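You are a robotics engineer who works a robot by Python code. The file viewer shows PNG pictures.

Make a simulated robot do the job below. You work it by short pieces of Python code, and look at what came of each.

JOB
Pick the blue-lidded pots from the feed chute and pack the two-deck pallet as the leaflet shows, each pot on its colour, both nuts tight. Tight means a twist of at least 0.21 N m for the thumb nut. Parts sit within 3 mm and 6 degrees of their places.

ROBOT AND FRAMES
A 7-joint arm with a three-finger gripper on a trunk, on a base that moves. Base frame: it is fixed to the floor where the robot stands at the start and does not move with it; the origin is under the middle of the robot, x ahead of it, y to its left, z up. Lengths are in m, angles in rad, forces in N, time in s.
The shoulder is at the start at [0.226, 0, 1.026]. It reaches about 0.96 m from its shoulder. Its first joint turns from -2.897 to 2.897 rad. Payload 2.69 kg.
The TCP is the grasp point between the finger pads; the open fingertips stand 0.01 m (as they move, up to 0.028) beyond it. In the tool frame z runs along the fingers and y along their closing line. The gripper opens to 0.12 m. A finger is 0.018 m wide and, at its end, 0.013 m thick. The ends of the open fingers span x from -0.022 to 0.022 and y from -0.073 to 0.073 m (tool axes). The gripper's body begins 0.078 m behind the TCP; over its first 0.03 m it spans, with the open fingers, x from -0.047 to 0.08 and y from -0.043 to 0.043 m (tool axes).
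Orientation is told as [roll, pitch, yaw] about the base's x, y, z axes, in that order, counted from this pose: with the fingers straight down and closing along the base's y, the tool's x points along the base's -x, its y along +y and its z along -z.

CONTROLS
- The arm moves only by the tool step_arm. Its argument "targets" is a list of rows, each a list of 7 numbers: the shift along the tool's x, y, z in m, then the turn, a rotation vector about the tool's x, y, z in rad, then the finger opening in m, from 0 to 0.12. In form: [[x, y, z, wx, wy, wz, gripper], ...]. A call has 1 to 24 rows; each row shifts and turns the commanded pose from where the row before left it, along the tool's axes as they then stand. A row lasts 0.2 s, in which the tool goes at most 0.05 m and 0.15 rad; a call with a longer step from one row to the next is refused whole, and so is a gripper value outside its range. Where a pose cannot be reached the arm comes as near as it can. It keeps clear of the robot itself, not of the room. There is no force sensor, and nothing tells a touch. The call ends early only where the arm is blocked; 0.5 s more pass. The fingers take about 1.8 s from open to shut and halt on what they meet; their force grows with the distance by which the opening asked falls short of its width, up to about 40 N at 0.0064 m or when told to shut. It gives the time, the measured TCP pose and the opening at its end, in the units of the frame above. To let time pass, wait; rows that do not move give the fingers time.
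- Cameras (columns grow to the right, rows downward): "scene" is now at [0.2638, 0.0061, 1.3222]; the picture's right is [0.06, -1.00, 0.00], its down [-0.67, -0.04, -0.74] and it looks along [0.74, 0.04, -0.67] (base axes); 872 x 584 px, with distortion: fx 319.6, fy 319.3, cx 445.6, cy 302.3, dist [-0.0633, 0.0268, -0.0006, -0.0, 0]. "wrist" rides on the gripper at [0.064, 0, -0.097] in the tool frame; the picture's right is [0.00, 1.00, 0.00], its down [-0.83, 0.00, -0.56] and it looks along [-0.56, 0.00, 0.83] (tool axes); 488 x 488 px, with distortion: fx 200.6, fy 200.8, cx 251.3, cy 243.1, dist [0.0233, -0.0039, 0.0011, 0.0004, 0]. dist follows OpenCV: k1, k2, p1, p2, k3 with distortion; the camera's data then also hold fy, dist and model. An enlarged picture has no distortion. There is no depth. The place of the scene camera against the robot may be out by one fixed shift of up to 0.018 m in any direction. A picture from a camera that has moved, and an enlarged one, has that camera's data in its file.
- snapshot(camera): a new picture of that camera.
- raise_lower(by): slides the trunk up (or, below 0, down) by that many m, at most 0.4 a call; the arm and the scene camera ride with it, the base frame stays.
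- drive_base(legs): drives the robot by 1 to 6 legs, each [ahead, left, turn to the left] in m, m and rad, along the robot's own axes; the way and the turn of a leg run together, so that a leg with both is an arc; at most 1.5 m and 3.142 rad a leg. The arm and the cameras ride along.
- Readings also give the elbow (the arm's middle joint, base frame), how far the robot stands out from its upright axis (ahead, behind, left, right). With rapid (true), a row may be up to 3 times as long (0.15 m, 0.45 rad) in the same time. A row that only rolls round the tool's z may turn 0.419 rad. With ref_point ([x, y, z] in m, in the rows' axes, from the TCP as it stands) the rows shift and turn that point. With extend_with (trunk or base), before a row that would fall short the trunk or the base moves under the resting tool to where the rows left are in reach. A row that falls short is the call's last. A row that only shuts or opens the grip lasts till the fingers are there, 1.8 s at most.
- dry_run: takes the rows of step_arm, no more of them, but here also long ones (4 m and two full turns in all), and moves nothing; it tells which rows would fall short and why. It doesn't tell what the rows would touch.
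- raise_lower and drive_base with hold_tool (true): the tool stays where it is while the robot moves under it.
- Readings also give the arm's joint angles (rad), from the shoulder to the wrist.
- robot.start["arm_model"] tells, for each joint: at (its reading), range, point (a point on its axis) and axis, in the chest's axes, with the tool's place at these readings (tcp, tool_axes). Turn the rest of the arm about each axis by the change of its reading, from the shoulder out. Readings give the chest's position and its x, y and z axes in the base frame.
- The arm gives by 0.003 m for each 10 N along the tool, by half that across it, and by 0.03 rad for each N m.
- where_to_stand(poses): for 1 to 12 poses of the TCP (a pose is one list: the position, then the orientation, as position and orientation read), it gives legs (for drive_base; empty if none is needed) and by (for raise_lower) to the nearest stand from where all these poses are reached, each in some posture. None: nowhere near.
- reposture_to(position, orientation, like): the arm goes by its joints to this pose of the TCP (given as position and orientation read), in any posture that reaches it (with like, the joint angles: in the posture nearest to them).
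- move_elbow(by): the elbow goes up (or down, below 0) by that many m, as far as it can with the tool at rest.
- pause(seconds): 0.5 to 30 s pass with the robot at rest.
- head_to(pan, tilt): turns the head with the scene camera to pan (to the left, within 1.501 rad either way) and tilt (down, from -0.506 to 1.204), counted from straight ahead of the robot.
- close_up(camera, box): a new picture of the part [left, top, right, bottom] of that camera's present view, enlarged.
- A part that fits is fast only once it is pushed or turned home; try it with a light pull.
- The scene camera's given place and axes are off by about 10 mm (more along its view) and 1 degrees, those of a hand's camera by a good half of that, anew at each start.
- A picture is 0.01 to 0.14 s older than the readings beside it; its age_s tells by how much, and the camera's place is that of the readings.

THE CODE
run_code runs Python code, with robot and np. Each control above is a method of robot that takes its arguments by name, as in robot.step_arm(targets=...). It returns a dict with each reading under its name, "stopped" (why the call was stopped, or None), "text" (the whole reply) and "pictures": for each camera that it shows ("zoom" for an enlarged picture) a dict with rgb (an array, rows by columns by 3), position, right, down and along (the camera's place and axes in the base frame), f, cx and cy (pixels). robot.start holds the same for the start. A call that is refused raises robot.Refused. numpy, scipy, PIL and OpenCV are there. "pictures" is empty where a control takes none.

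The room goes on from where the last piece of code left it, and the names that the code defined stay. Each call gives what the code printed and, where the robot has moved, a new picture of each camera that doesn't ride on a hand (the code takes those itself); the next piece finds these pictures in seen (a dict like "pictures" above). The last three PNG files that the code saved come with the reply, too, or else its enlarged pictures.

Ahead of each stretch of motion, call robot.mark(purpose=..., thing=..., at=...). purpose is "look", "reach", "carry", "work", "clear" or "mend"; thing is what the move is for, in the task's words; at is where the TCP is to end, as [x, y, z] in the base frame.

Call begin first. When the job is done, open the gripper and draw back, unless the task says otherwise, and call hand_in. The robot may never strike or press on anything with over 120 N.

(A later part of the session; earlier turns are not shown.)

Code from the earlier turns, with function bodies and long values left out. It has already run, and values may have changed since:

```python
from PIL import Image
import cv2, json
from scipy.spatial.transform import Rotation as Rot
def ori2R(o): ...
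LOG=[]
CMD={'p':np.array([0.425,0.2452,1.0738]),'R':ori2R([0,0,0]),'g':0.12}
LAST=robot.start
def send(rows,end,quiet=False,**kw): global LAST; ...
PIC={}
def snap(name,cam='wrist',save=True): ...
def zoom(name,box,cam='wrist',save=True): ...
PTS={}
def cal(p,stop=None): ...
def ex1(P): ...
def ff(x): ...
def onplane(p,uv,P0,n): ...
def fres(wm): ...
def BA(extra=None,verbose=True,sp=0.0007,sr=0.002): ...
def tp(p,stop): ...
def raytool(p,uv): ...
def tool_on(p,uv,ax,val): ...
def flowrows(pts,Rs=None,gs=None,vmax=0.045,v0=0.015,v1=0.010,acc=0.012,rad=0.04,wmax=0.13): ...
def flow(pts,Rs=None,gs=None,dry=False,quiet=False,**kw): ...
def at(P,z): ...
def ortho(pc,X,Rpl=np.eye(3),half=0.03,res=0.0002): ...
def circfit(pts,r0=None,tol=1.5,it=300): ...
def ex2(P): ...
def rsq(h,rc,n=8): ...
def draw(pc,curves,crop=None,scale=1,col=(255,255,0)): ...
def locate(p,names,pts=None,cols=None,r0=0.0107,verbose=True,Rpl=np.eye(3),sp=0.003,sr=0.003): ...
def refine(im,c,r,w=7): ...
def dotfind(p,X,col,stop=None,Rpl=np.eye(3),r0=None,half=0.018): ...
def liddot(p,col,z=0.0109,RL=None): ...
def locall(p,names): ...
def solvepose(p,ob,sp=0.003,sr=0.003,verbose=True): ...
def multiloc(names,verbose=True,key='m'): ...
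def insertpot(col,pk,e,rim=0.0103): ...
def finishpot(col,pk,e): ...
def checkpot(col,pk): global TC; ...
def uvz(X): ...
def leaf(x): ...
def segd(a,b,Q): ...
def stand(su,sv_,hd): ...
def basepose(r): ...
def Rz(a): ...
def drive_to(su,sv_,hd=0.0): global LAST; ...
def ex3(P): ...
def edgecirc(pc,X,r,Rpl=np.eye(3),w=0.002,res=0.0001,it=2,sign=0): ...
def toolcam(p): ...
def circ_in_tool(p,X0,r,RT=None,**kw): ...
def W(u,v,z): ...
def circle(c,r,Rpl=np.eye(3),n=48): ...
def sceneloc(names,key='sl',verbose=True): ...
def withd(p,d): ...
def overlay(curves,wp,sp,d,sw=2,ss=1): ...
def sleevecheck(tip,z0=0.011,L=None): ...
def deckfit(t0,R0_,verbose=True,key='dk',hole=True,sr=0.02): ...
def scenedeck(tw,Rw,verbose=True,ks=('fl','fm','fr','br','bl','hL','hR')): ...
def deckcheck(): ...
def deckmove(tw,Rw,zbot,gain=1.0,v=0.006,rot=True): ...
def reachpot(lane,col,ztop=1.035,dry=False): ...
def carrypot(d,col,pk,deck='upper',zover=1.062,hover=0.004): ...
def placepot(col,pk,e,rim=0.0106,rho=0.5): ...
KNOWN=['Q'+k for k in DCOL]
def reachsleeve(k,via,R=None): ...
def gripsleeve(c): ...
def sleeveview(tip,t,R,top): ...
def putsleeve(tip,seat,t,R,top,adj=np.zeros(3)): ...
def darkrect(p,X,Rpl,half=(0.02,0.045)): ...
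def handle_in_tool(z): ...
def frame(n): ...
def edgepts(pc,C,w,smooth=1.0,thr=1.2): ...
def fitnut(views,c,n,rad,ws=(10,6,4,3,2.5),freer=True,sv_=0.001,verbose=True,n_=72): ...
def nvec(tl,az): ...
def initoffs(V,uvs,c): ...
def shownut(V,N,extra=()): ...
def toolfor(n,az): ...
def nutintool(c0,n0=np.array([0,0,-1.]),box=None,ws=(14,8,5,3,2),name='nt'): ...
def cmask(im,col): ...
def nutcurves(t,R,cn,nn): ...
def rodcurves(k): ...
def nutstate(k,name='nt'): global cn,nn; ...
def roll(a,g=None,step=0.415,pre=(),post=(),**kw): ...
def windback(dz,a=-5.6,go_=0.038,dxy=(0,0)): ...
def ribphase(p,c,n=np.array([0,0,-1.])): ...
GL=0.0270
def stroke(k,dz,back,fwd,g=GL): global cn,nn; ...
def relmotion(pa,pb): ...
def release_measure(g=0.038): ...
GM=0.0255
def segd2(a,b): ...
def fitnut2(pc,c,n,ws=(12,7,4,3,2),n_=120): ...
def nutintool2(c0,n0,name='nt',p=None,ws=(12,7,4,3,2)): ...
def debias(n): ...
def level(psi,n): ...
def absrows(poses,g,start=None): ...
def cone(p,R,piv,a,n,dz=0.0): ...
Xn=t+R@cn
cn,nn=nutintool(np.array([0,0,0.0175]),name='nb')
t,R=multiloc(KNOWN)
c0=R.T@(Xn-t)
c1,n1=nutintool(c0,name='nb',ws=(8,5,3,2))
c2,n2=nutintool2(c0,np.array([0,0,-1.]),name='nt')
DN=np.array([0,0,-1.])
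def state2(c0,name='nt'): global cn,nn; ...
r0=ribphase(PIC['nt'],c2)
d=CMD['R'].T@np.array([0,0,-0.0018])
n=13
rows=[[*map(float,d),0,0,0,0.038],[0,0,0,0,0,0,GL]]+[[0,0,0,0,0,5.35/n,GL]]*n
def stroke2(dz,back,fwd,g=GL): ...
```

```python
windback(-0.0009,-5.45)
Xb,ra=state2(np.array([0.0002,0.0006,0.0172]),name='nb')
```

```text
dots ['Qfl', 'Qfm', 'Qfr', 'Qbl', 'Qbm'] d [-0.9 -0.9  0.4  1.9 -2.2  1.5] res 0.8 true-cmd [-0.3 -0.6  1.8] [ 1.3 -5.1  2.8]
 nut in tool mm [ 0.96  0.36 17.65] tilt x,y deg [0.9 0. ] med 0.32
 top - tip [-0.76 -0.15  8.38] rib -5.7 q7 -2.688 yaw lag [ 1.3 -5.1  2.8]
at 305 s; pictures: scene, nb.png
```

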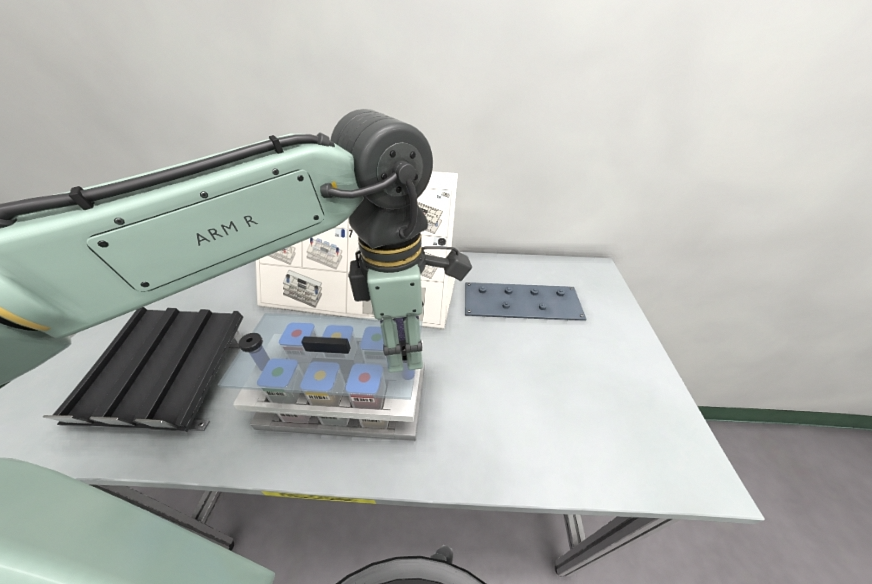

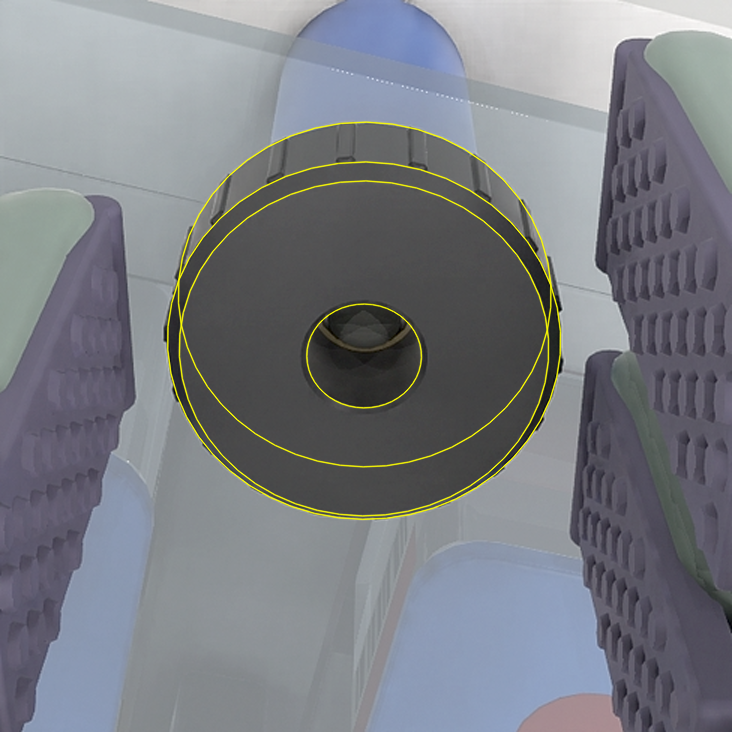

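```python
robot.mark(purpose='work',thing='tighten the second thumb nut',at=[float(x) for x in CMD['p']])
roll(2.9,GM,pre=[GM])
Xa,rb=state2(cn.copy())
```

```text
t 307.7 stop None pos [ 0.7964 -0.2207  1.0047] ori [-0.003, -0.003, -0.834] open 0.0293 
  meas-cmd mm [ 0.8 -2.6  0.4] mrad [-4.2  0.2 -2.6] fk-cmd [ 0.6 -2.5  1.6] [-7.6  0.7 -1.1] 
  q [-1.361, 1.836, 1.037, 2.206, -2.121, -1.808, 0.117] elbow [0.5157, -0.0156, 1.1382]
 dots ['Qfr', 'Qbm', 'Qbr'] d [-0.5  0.2  1.2 -1.  -0.4  5. ] res 0.6 true-cmd [ 0.1 -2.   1.7] [-7.  -0.   4.7]
 nut in tool mm [ 0.21  0.17 17.56] tilt x,y deg [ 0.6 -0.2] med 0.29
 top - tip [-0.6  -0.41  8.4 ] rib -5.2 q7 0.117 yaw lag [-7.  -0.   4.7]
at 308 s; pictures: scene, nt.png
```

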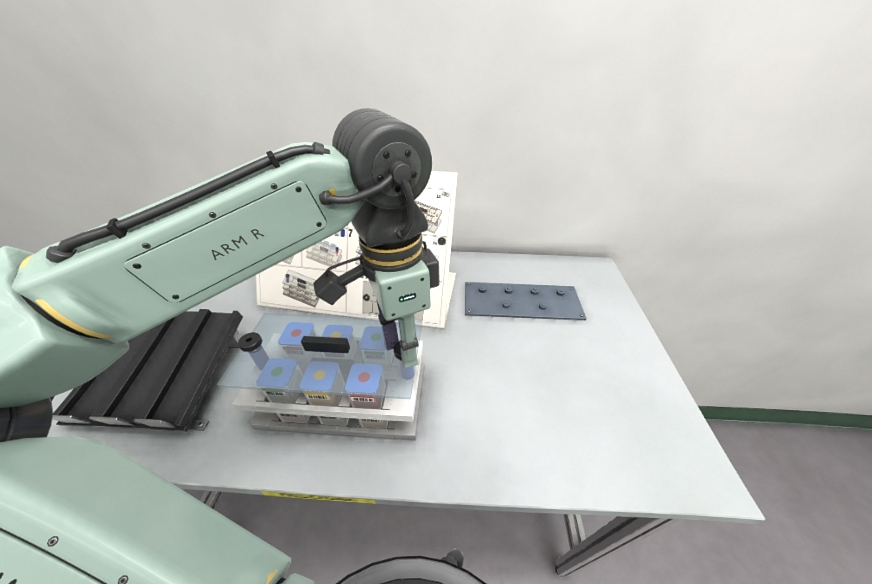

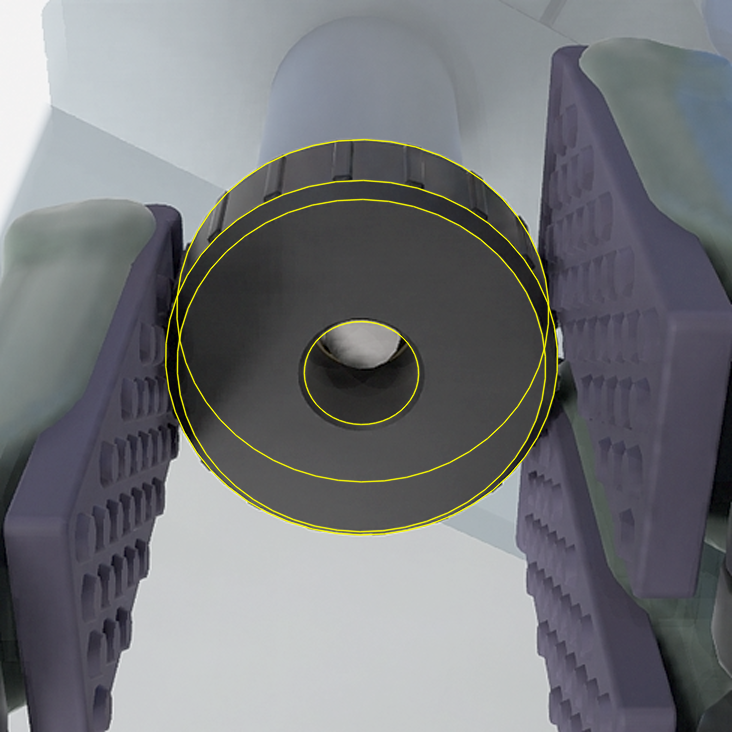

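```python
rprev=rb
for i in range(3):
    roll(0.87,GM,step=0.15,quiet=True)
    Xa,rb=state2(cn.copy());dr=(rb-rprev+10)%20-10;print('slip',round(dr,1),'ori lag',Rot.from_matrix(ori2R(LAST['orientation'])@CMD['R'].T).as_rotvec()*1e3);rprev=rb
    if abs(dr)>1.5: break
```

```text
dots ['Qfm', 'Qfr', 'Qbr'] d [-0.4 -0.   0.3 -2.1 -1.3  5.6] res 1.9 true-cmd [-0.1 -1.5  1.3] [-5.6  0.1  6.3]
 nut in tool mm [-0.28  0.27 17.55] tilt x,y deg [0.5 0.1] med 0.31
 top - tip [-0.52 -0.47  8.02] rib -7.5 q7 0.983 yaw lag [-5.6  0.1  6.3]
slip -2.3 ori lag [-3.836   1.5116  0.3626]
at 309 s; pictures: scene, nt.png
```

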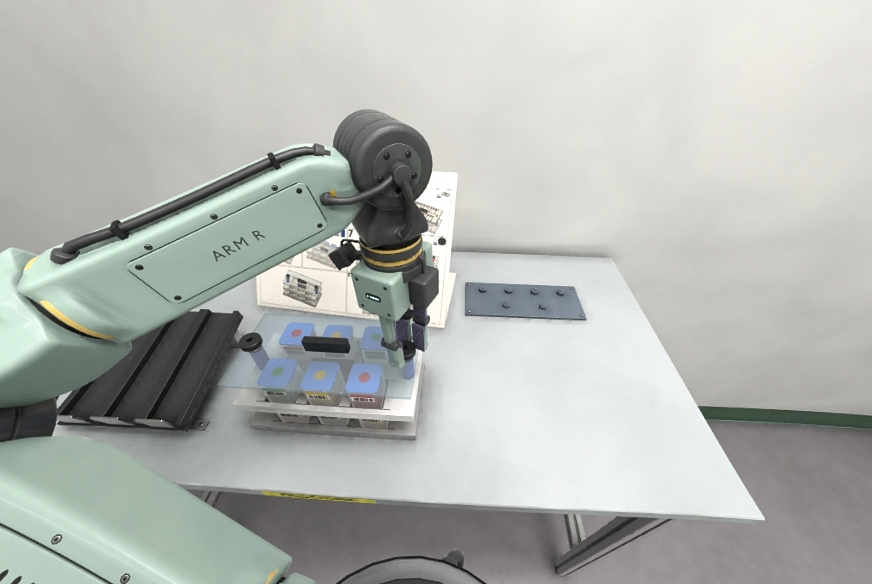

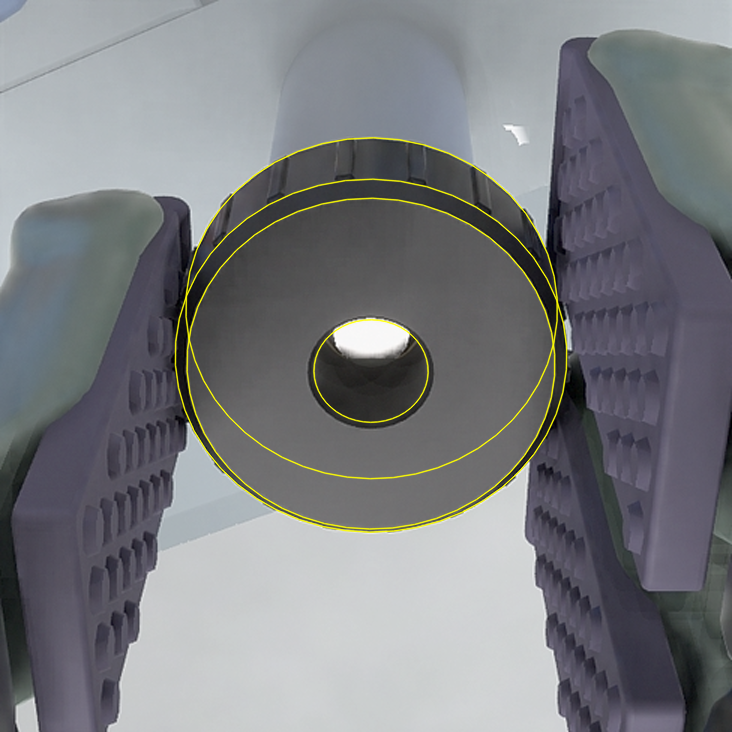

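```python
rprev=rb
roll(0.52,GM,step=0.15,quiet=True)
Xa,rb=state2(cn.copy());dr=(rb-rprev+10)%20-10;print('slip',round(dr,1),'ori lag',Rot.from_matrix(ori2R(LAST['orientation'])@CMD['R'].T).as_rotvec()*1e3, LAST['opening'] if 'opening' in LAST else '')
```

```text
dots ['Qfm', 'Qfr', 'Qbr'] d [-0.9  0.4  1.1 -1.8 -0.1  9. ] res 1.8 true-cmd [ 0.4 -0.4  1.5] [-7.1 -7.8 13.8]
 nut in tool mm [-1.34  0.35 17.72] tilt x,y deg [0.6 0.5] med 0.29
 top - tip [-0.66 -0.43  8.05] rib -5.1 q7 1.513 yaw lag [-7.1 -7.8 13.8]
slip 2.4 ori lag [-3.8452 -8.3794  3.3556] 0.0295
at 310 s; pictures: scene, nt.png
```

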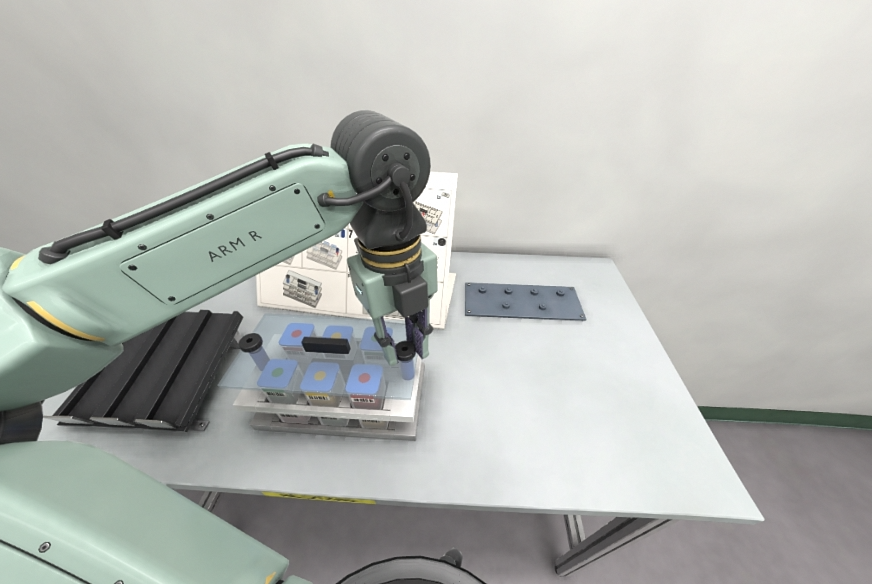

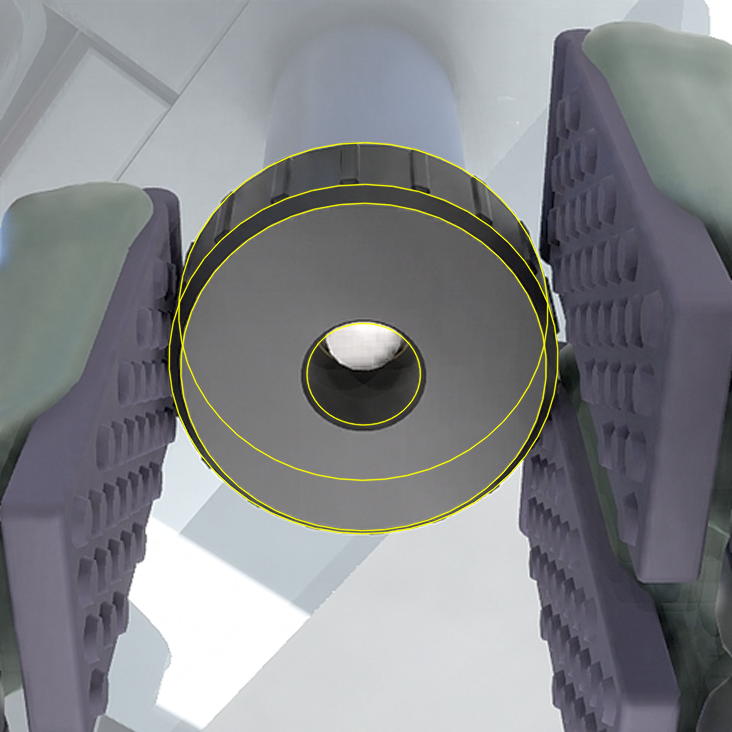

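```python
rprev=rb;cprev=cn.copy()
roll(0.22,GM,step=0.11,quiet=True)
Xa,rb=state2(cn.copy());dr=(rb-rprev+10)%20-10;print('slip',round(dr,1),'(static nut would give',round((-np.degrees(0.22)+10)%20-10,1),') ori lag',Rot.from_matrix(ori2R(LAST['orientation'])@CMD['R'].T).as_rotvec()*1e3, LAST['opening'])
```

```text
dots ['Qfm', 'Qfr', 'Qbm', 'Qbr'] d [-0.1 -0.5  1.4 -1.6 -2.9  8.2] res 2.0 true-cmd [ 0.7 -0.8  1.8] [-3.5 -9.6 10.9]
 nut in tool mm [-1.14  0.31 17.74] tilt x,y deg [0.9 0.2] med 0.27
 top - tip [-0.48 -0.41  8.32] rib 1.8 q7 1.733 yaw lag [-3.5 -9.6 10.9]
slip 6.9 (static nut would give 7.4 ) ori lag [-2.6539 -6.1609  0.3556] 0.0293
at 311 s; pictures: scene, nt.png
```

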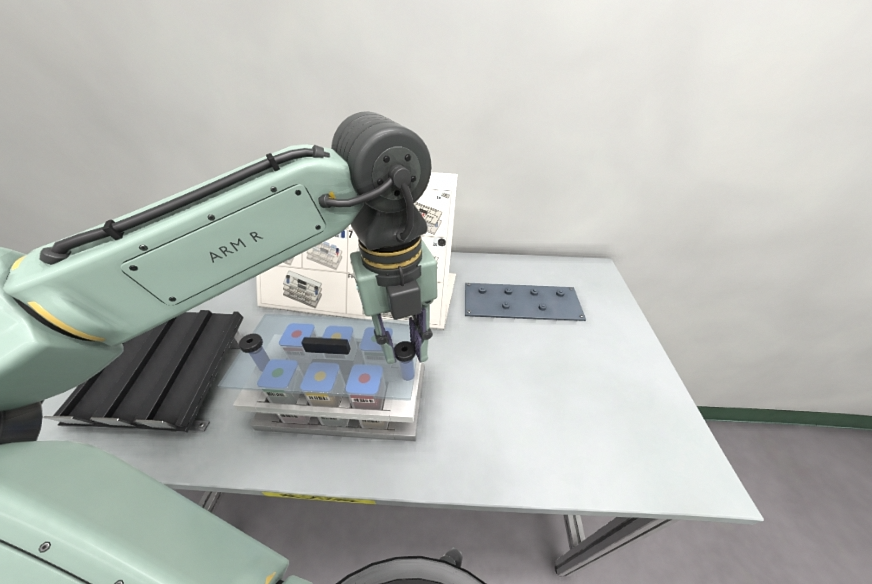

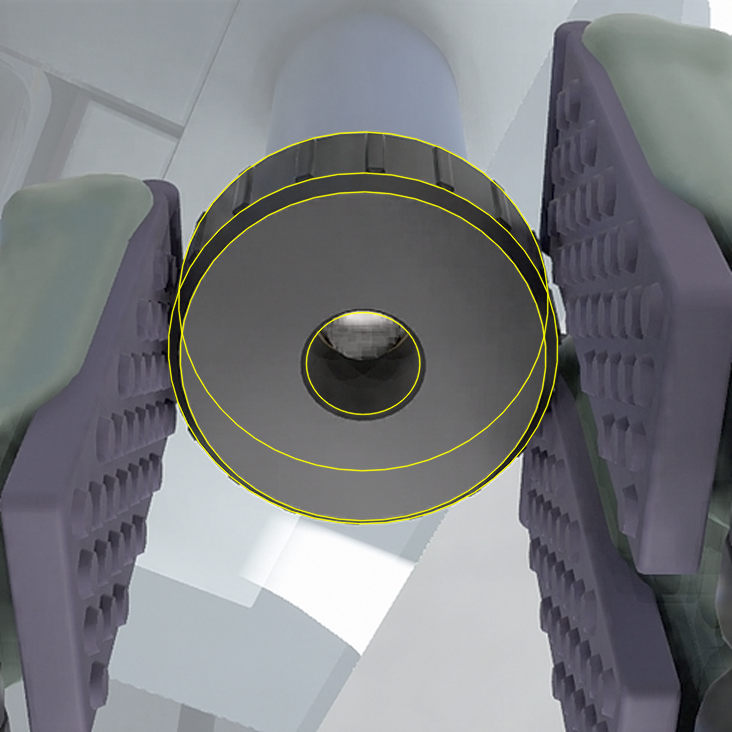

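```python
tw=release_measure()
Xa,rb2=state2(cn.copy());print('rib after release',rb2)
```

```text
spring back mm [-0.62  1.01  0.44] mrad [-4.74  6.58 -7.7 ] n 92 med px 0.217 q7 1.733 1.747 twist N m 0.257
 dots ['Qfm', 'Qfr', 'Qbm', 'Qbr'] d [ 0.4 -1.5  1.2 -1.8 -2.5  2.6] res 1.9 true-cmd [0.3 0.4 1.8] [-7.1 -1.7  4.9]
 nut in tool mm [-1.08  0.52 17.37] tilt x,y deg [ 2.  -9.8] med 0.51
 top - tip [-0.82  0.62  8.66] rib 5.8 q7 1.747 yaw lag [-7.1 -1.7  4.9]
rib after release 5.799075841513891
at 312 s; pictures: scene, nt.png
```

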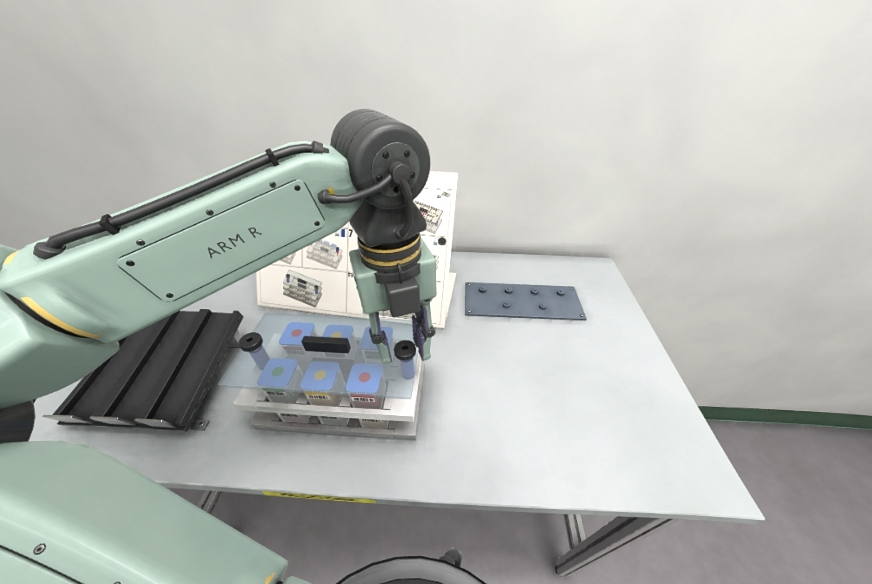

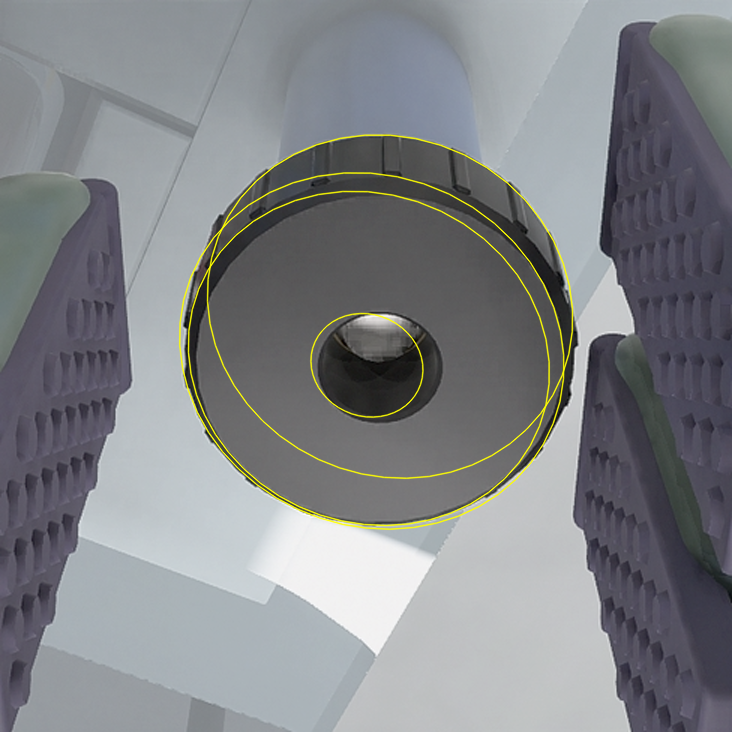

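```python
c2,n2=nutintool2(np.array([-0.0012,0.0016,0.0181]),DN,ws=(6,4,3,2));print(ribphase(PIC['nt'],c2))
for c_,R_,r_ in LOG[-5:]:
    print((np.array(r_['position'])-c_)*1e3,Rot.from_matrix(ori2R(r_['orientation'])@R_.T).as_rotvec()*1e3,r_['joint angles'],r_['opening'])
```

```text
nut in tool mm [-1.39  1.61 17.81] tilt x,y deg [0.5 0.2] med 0.31
1.5978221703078277
[ 0.7963 -2.5839  0.4265] [-4.2379  0.2005 -2.6399] [-1.361, 1.836, 1.037, 2.206, -2.121, -1.808, 0.117] 0.0293
[ 0.4963 -1.6839  1.8265] [-3.836   1.5116  0.3626] [-1.358, 1.829, 1.035, 2.208, -2.115, -1.817, 0.983] 0.0293
[-0.3037  0.2161  1.3265] [-3.8452 -8.3794  3.3556] [-1.374, 1.841, 1.04, 2.213, -2.117, -1.794, 1.513] 0.0295
[-0.3037  0.0161  1.3265] [-2.6539 -6.1609  0.3556] [-1.375, 1.845, 1.042, 2.215, -2.115, -1.791, 1.733] 0.0293
[-0.4037  0.3161  1.0265] [-5.6362  0.483  -0.6274] [-1.381, 1.861, 1.049, 2.204, -2.129, -1.785, 1.747] 0.0384
at 312 s; pictures: nt.png
```

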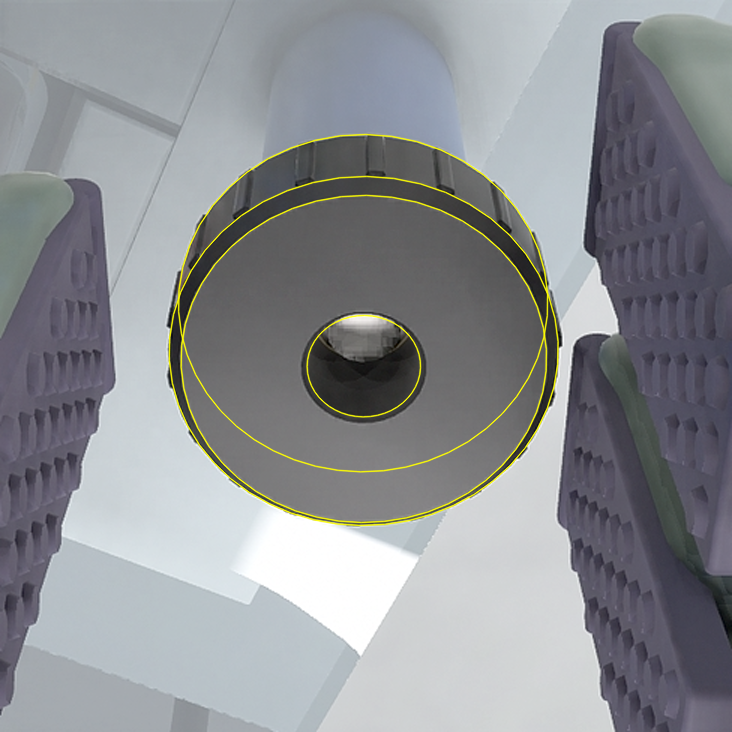

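```python
dt=np.array([-0.0012,0.0013,0.0003]);g2=0.0252
pe=CMD['p']+CMD['R']@dt
robot.mark(purpose='work',thing='tighten the second thumb nut',at=[float(x) for x in pe])
rows=[[*map(float,dt),0,0,0,0.038],[0,0,0,0,0,0,g2]]+[[0,0,0,0,0,0.1,g2]]*3
send(rows,(pe,CMD['R']@Rz(0.3),g2))
Xa,rb=state2(np.array([-0.0004,0.0003,0.0176]));print('rib shift',(rb-1.6+10)%20-10,'static would give',(-np.degrees(0.3)+10)%20-10)
```

```text
t 313.5 stop None pos [ 0.7972 -0.2187  1.0041] ori [0.005, 0.005, -2.73] open 0.0295 
  meas-cmd mm [1.7 1.2 0.1] mrad [-2.6 -6.6 11.4] fk-cmd [0.6 2.  1. ] [-3.2 -8.6 11.6] 
  q [-1.374, 1.845, 1.04, 2.213, -2.117, -1.792, 2.023] elbow [0.5116, -0.0172, 1.143]
 dots ['Qfm', 'Qbm', 'Qbr'] d [ 0.  -0.6  1.8  0.5 -3.   8.1] res 1.1 true-cmd [1.  0.4 2.1] [ -2.6 -10.4  20.8]
 nut in tool mm [-0.94  0.15 17.79] tilt x,y deg [1.1 0.1] med 0.29
 top - tip [-0.34 -0.53  8.24] rib 6.4 q7 2.023 yaw lag [ -2.6 -10.4  20.8]
rib shift 4.826553522079077 static would give 2.8112661460753046
at 313 s; pictures: scene, nt.png
```

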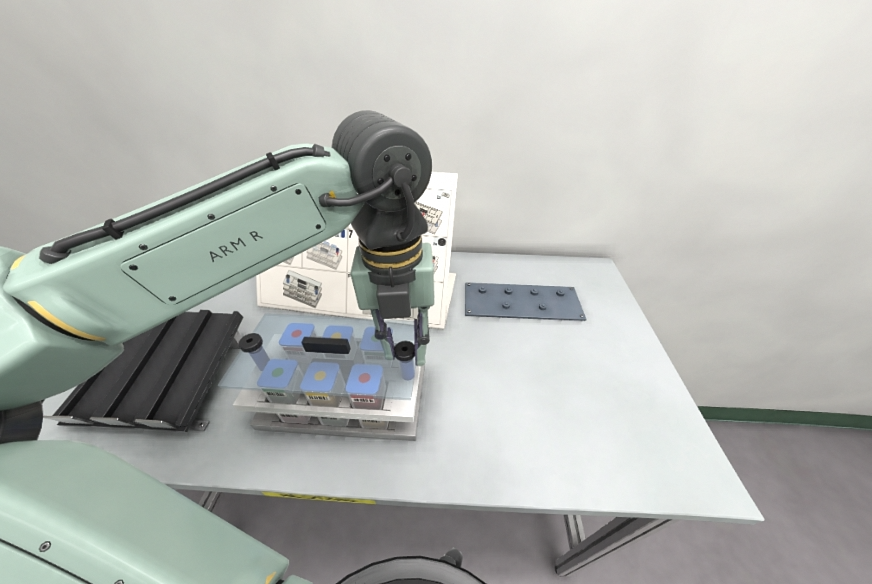

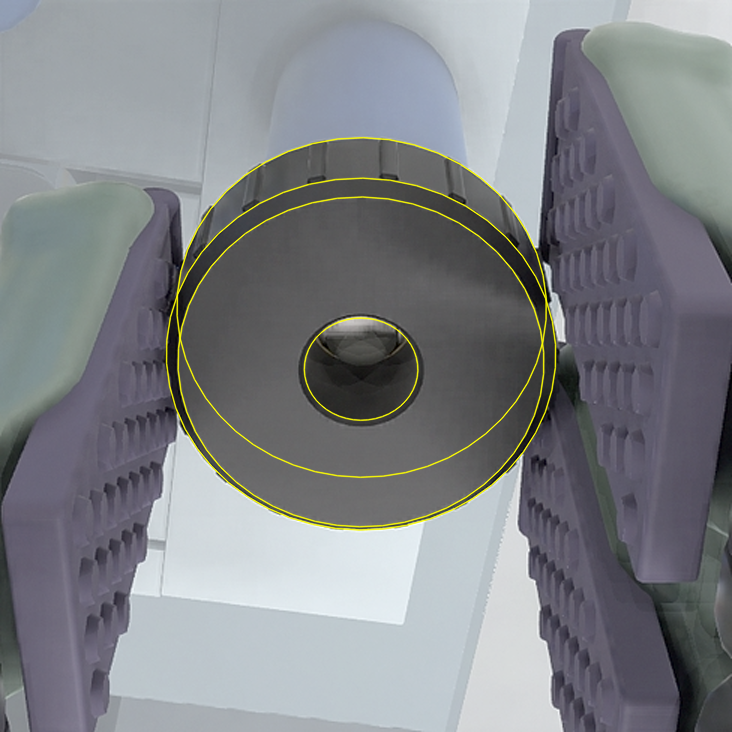

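```python
robot.mark(purpose='clear',thing='second thumb nut',at=[float(x) for x in CMD['p']])
tw=release_measure(0.042)
c2,n2=nutintool2(np.array([-0.001,0.0011,0.0179]),DN,ws=(6,4,3,2));print(ribphase(PIC['nt'],c2))
print(LAST['joint angles'],LAST['orientation'],LAST['position'])
```

```text
spring back mm [-0.99 -0.06 -0.  ] mrad [ -2.99   8.72 -13.88] n 42 med px 0.154 q7 2.023 2.03 twist N m 0.463
 nut in tool mm [-0.12  0.99 16.73] tilt x,y deg [-5.1  2.3] med 0.39
2.678553185813946
[-1.368, 1.843, 1.044, 2.211, -2.121, -1.799, 2.03] [0.004, -0.004, -2.741] [0.7959, -0.2197, 1.0041]
at 314 s; pictures: scene, nt.png
```

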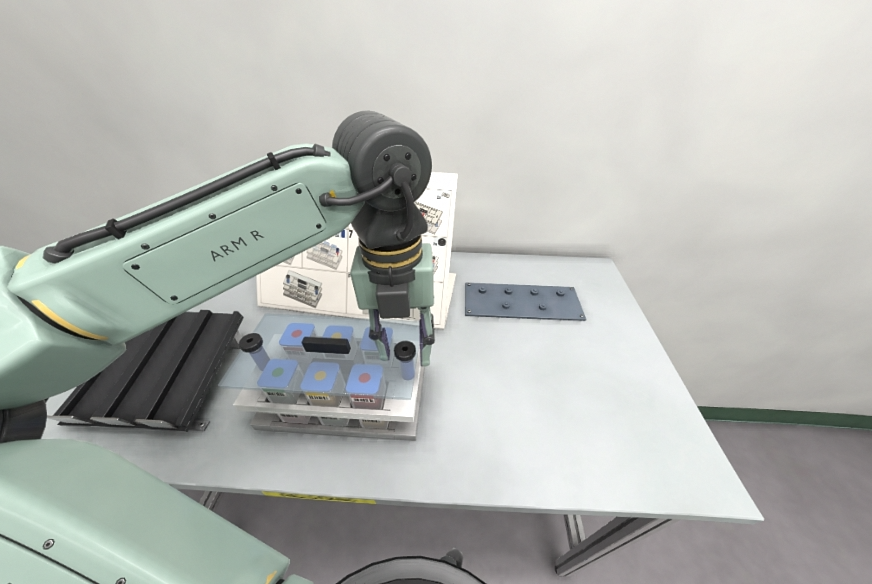

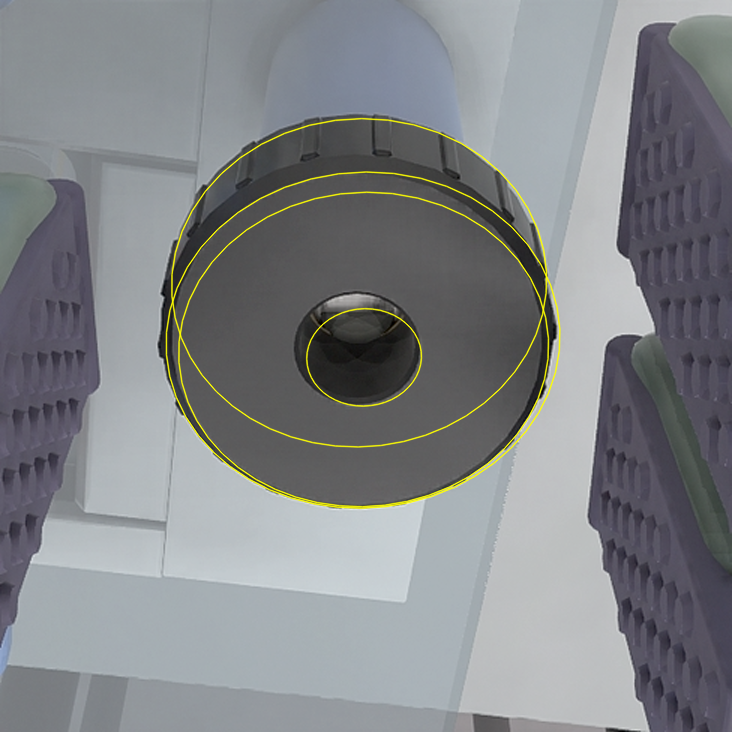

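```python
pc0=CMD['p'].copy();Rc0=CMD['R'].copy();pend=np.array([0.765,-0.335,1.13])
robot.mark(purpose='clear',thing='finished pallet',at=[float(x) for x in pend])
P1=pc0+[0,0,0.015];P2=pc0+[0,0,0.045]
pts=[P1,P2,P2+(pend-P2)*np.array([0.12,0.12,0.35]),P2+(pend-P2)*np.array([0.38,0.38,0.65]),P2+(pend-P2)*np.array([0.68,0.68,0.85]),P2+(pend-P2)*np.array([0.9,0.9,0.96]),pend]
gs=[0.048,0.06,0.075,0.09,0.105,0.12,0.12]
rows=absrows([(p,Rc0) for p in pts],0.05)
for r_,g_ in zip(rows,gs): r_[6]=g_
print([round(float(np.linalg.norm(r_[:3])),3) for r_ in rows])
d=robot.dry_run(targets=rows);print(d['text'])
assert 'every row is in reach' in d['text']
send(rows,(pend,Rc0,0.12))
w=snap('fin_w');z1=zoom('fin_p',[205,295,440,452],'scene');z2=zoom('fin_l',[240,165,475,335],'scene')
```

```text
[0.015, 0.03, 0.032, 0.039, 0.039, 0.028, 0.012]
every row is in reach
t 316.1 stop None pos [ 0.7645 -0.3346  1.1327] ori [0.0, 0.001, -2.74] open 0.1194 
  meas-cmd mm [-0.5  0.4  2.7] mrad [ 0.4 -0.9  1.4] fk-cmd [-0.   0.5  2.7] [-0.4 -2.9  0. ] 
  q [-1.175, 2.098, 0.757, 2.066, -2.464, -1.888, 1.737] elbow [0.5656, -0.0673, 1.2274]
at 316 s; pictures: scene, fin_w.png, fin_p.png, fin_l.png
```

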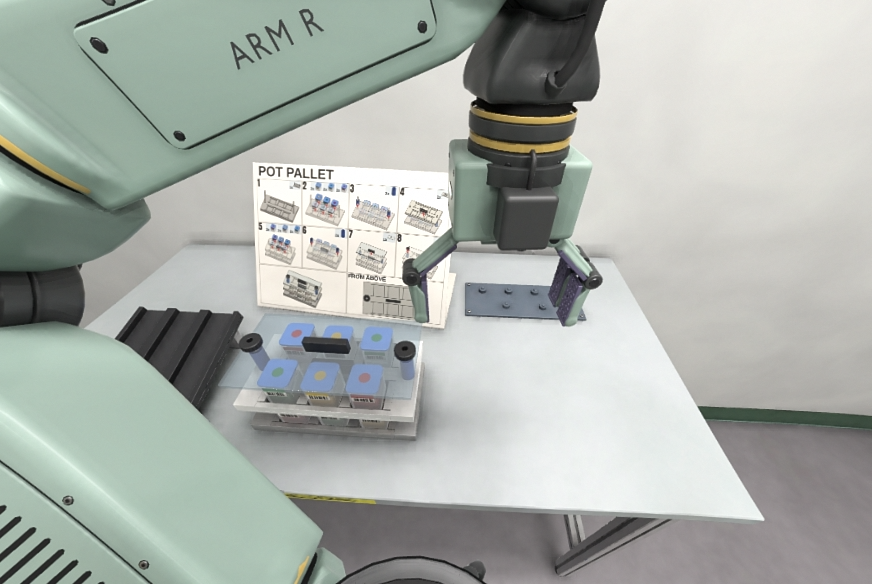

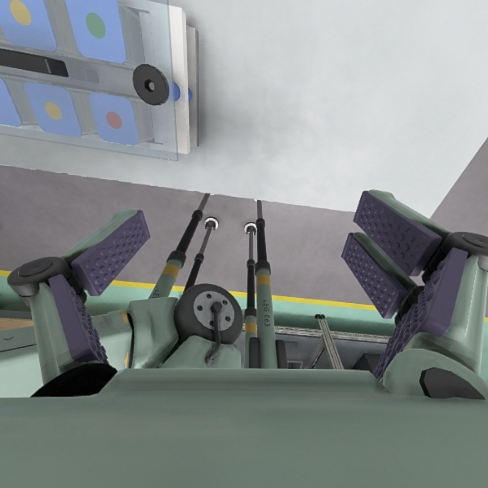

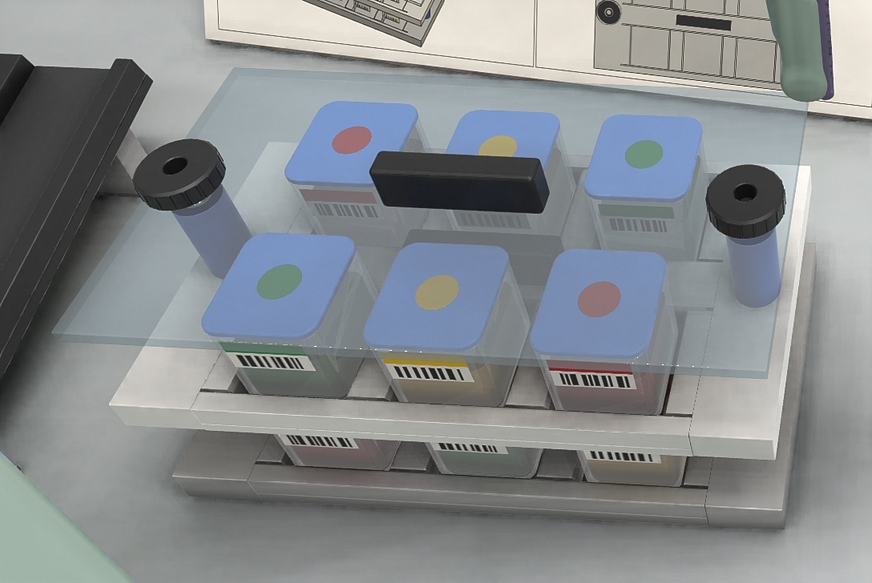

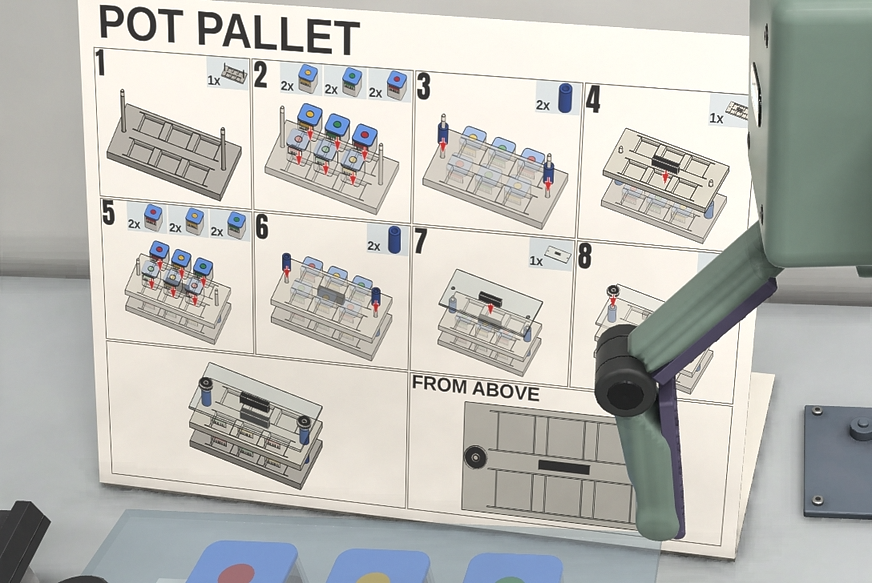

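```python
a=zoom('ca',[305,180,352,229],'scene',save=False);b=zoom('cb',[258,220,306,268],'scene',save=False)
im=np.hstack([cv2.resize(a['rgb'],(600,620)),cv2.resize(b['rgb'],(600,620))]);Image.fromarray(im).save('c1.png')
a=zoom('cc',[228,322,288,372],'scene',save=False);b=zoom('cd',[375,332,435,382],'scene',save=False)
im=np.hstack([cv2.resize(a['rgb'],(660,550)),cv2.resize(b['rgb'],(660,550))]);Image.fromarray(im).save('c2.png')
zoom('c3',[0,0,220,190],'wrist')
```

```text
at 316 s; pictures: c1.png, c2.png, c3.png
```

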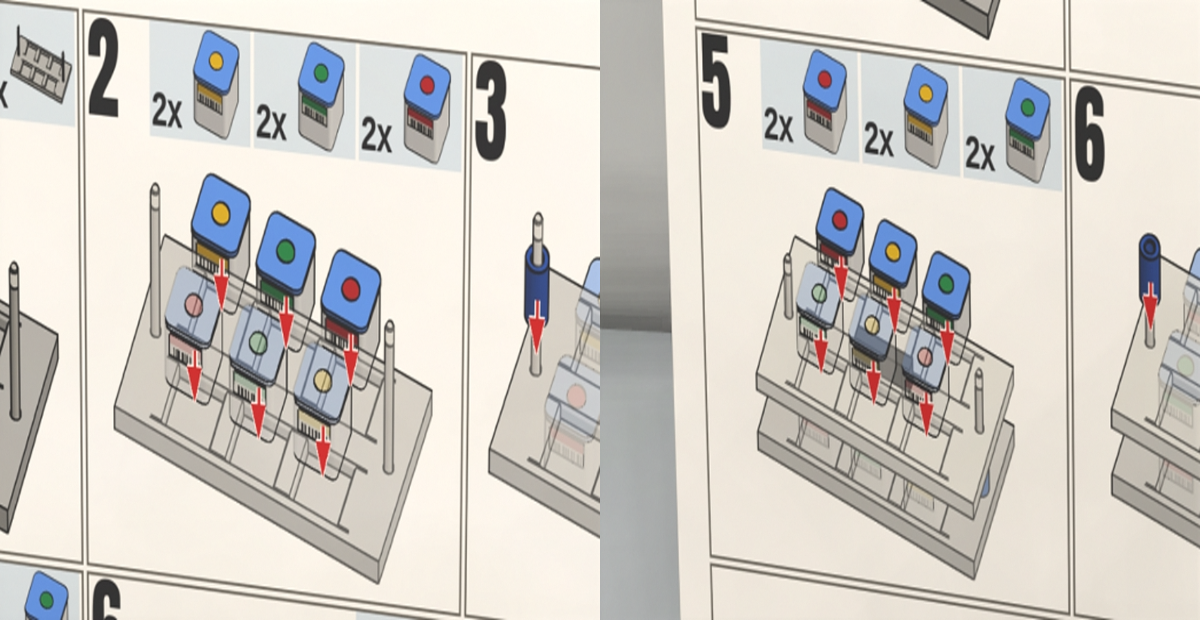

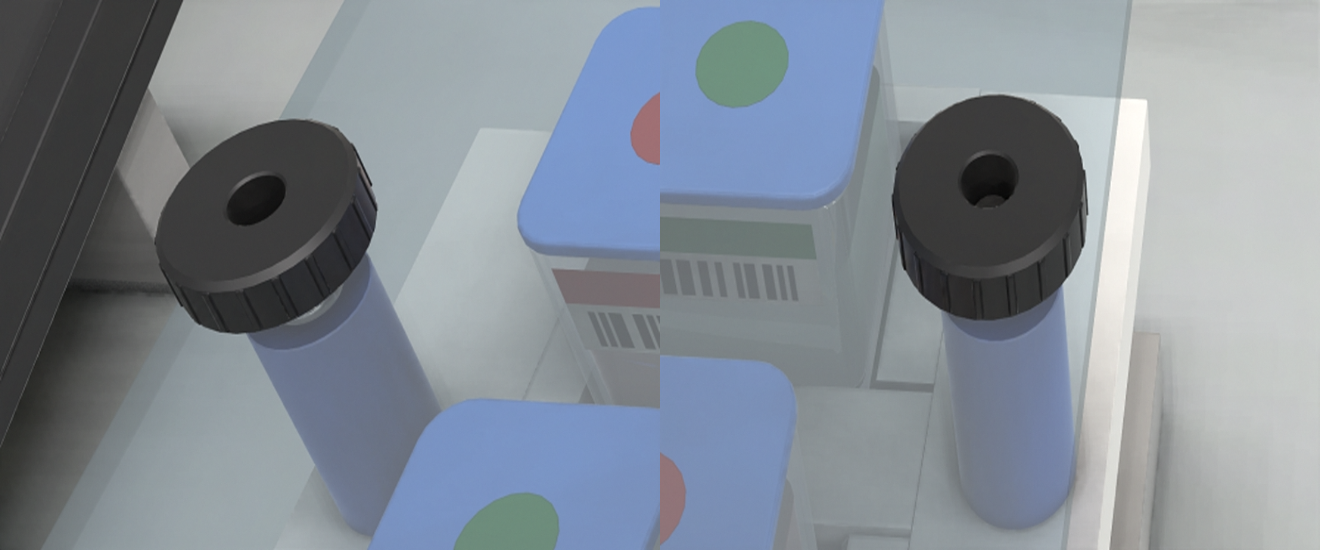

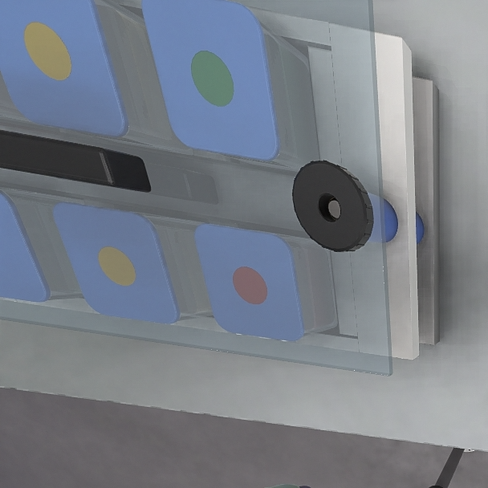

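Request:
hand_in()

```text
Handed in.
```

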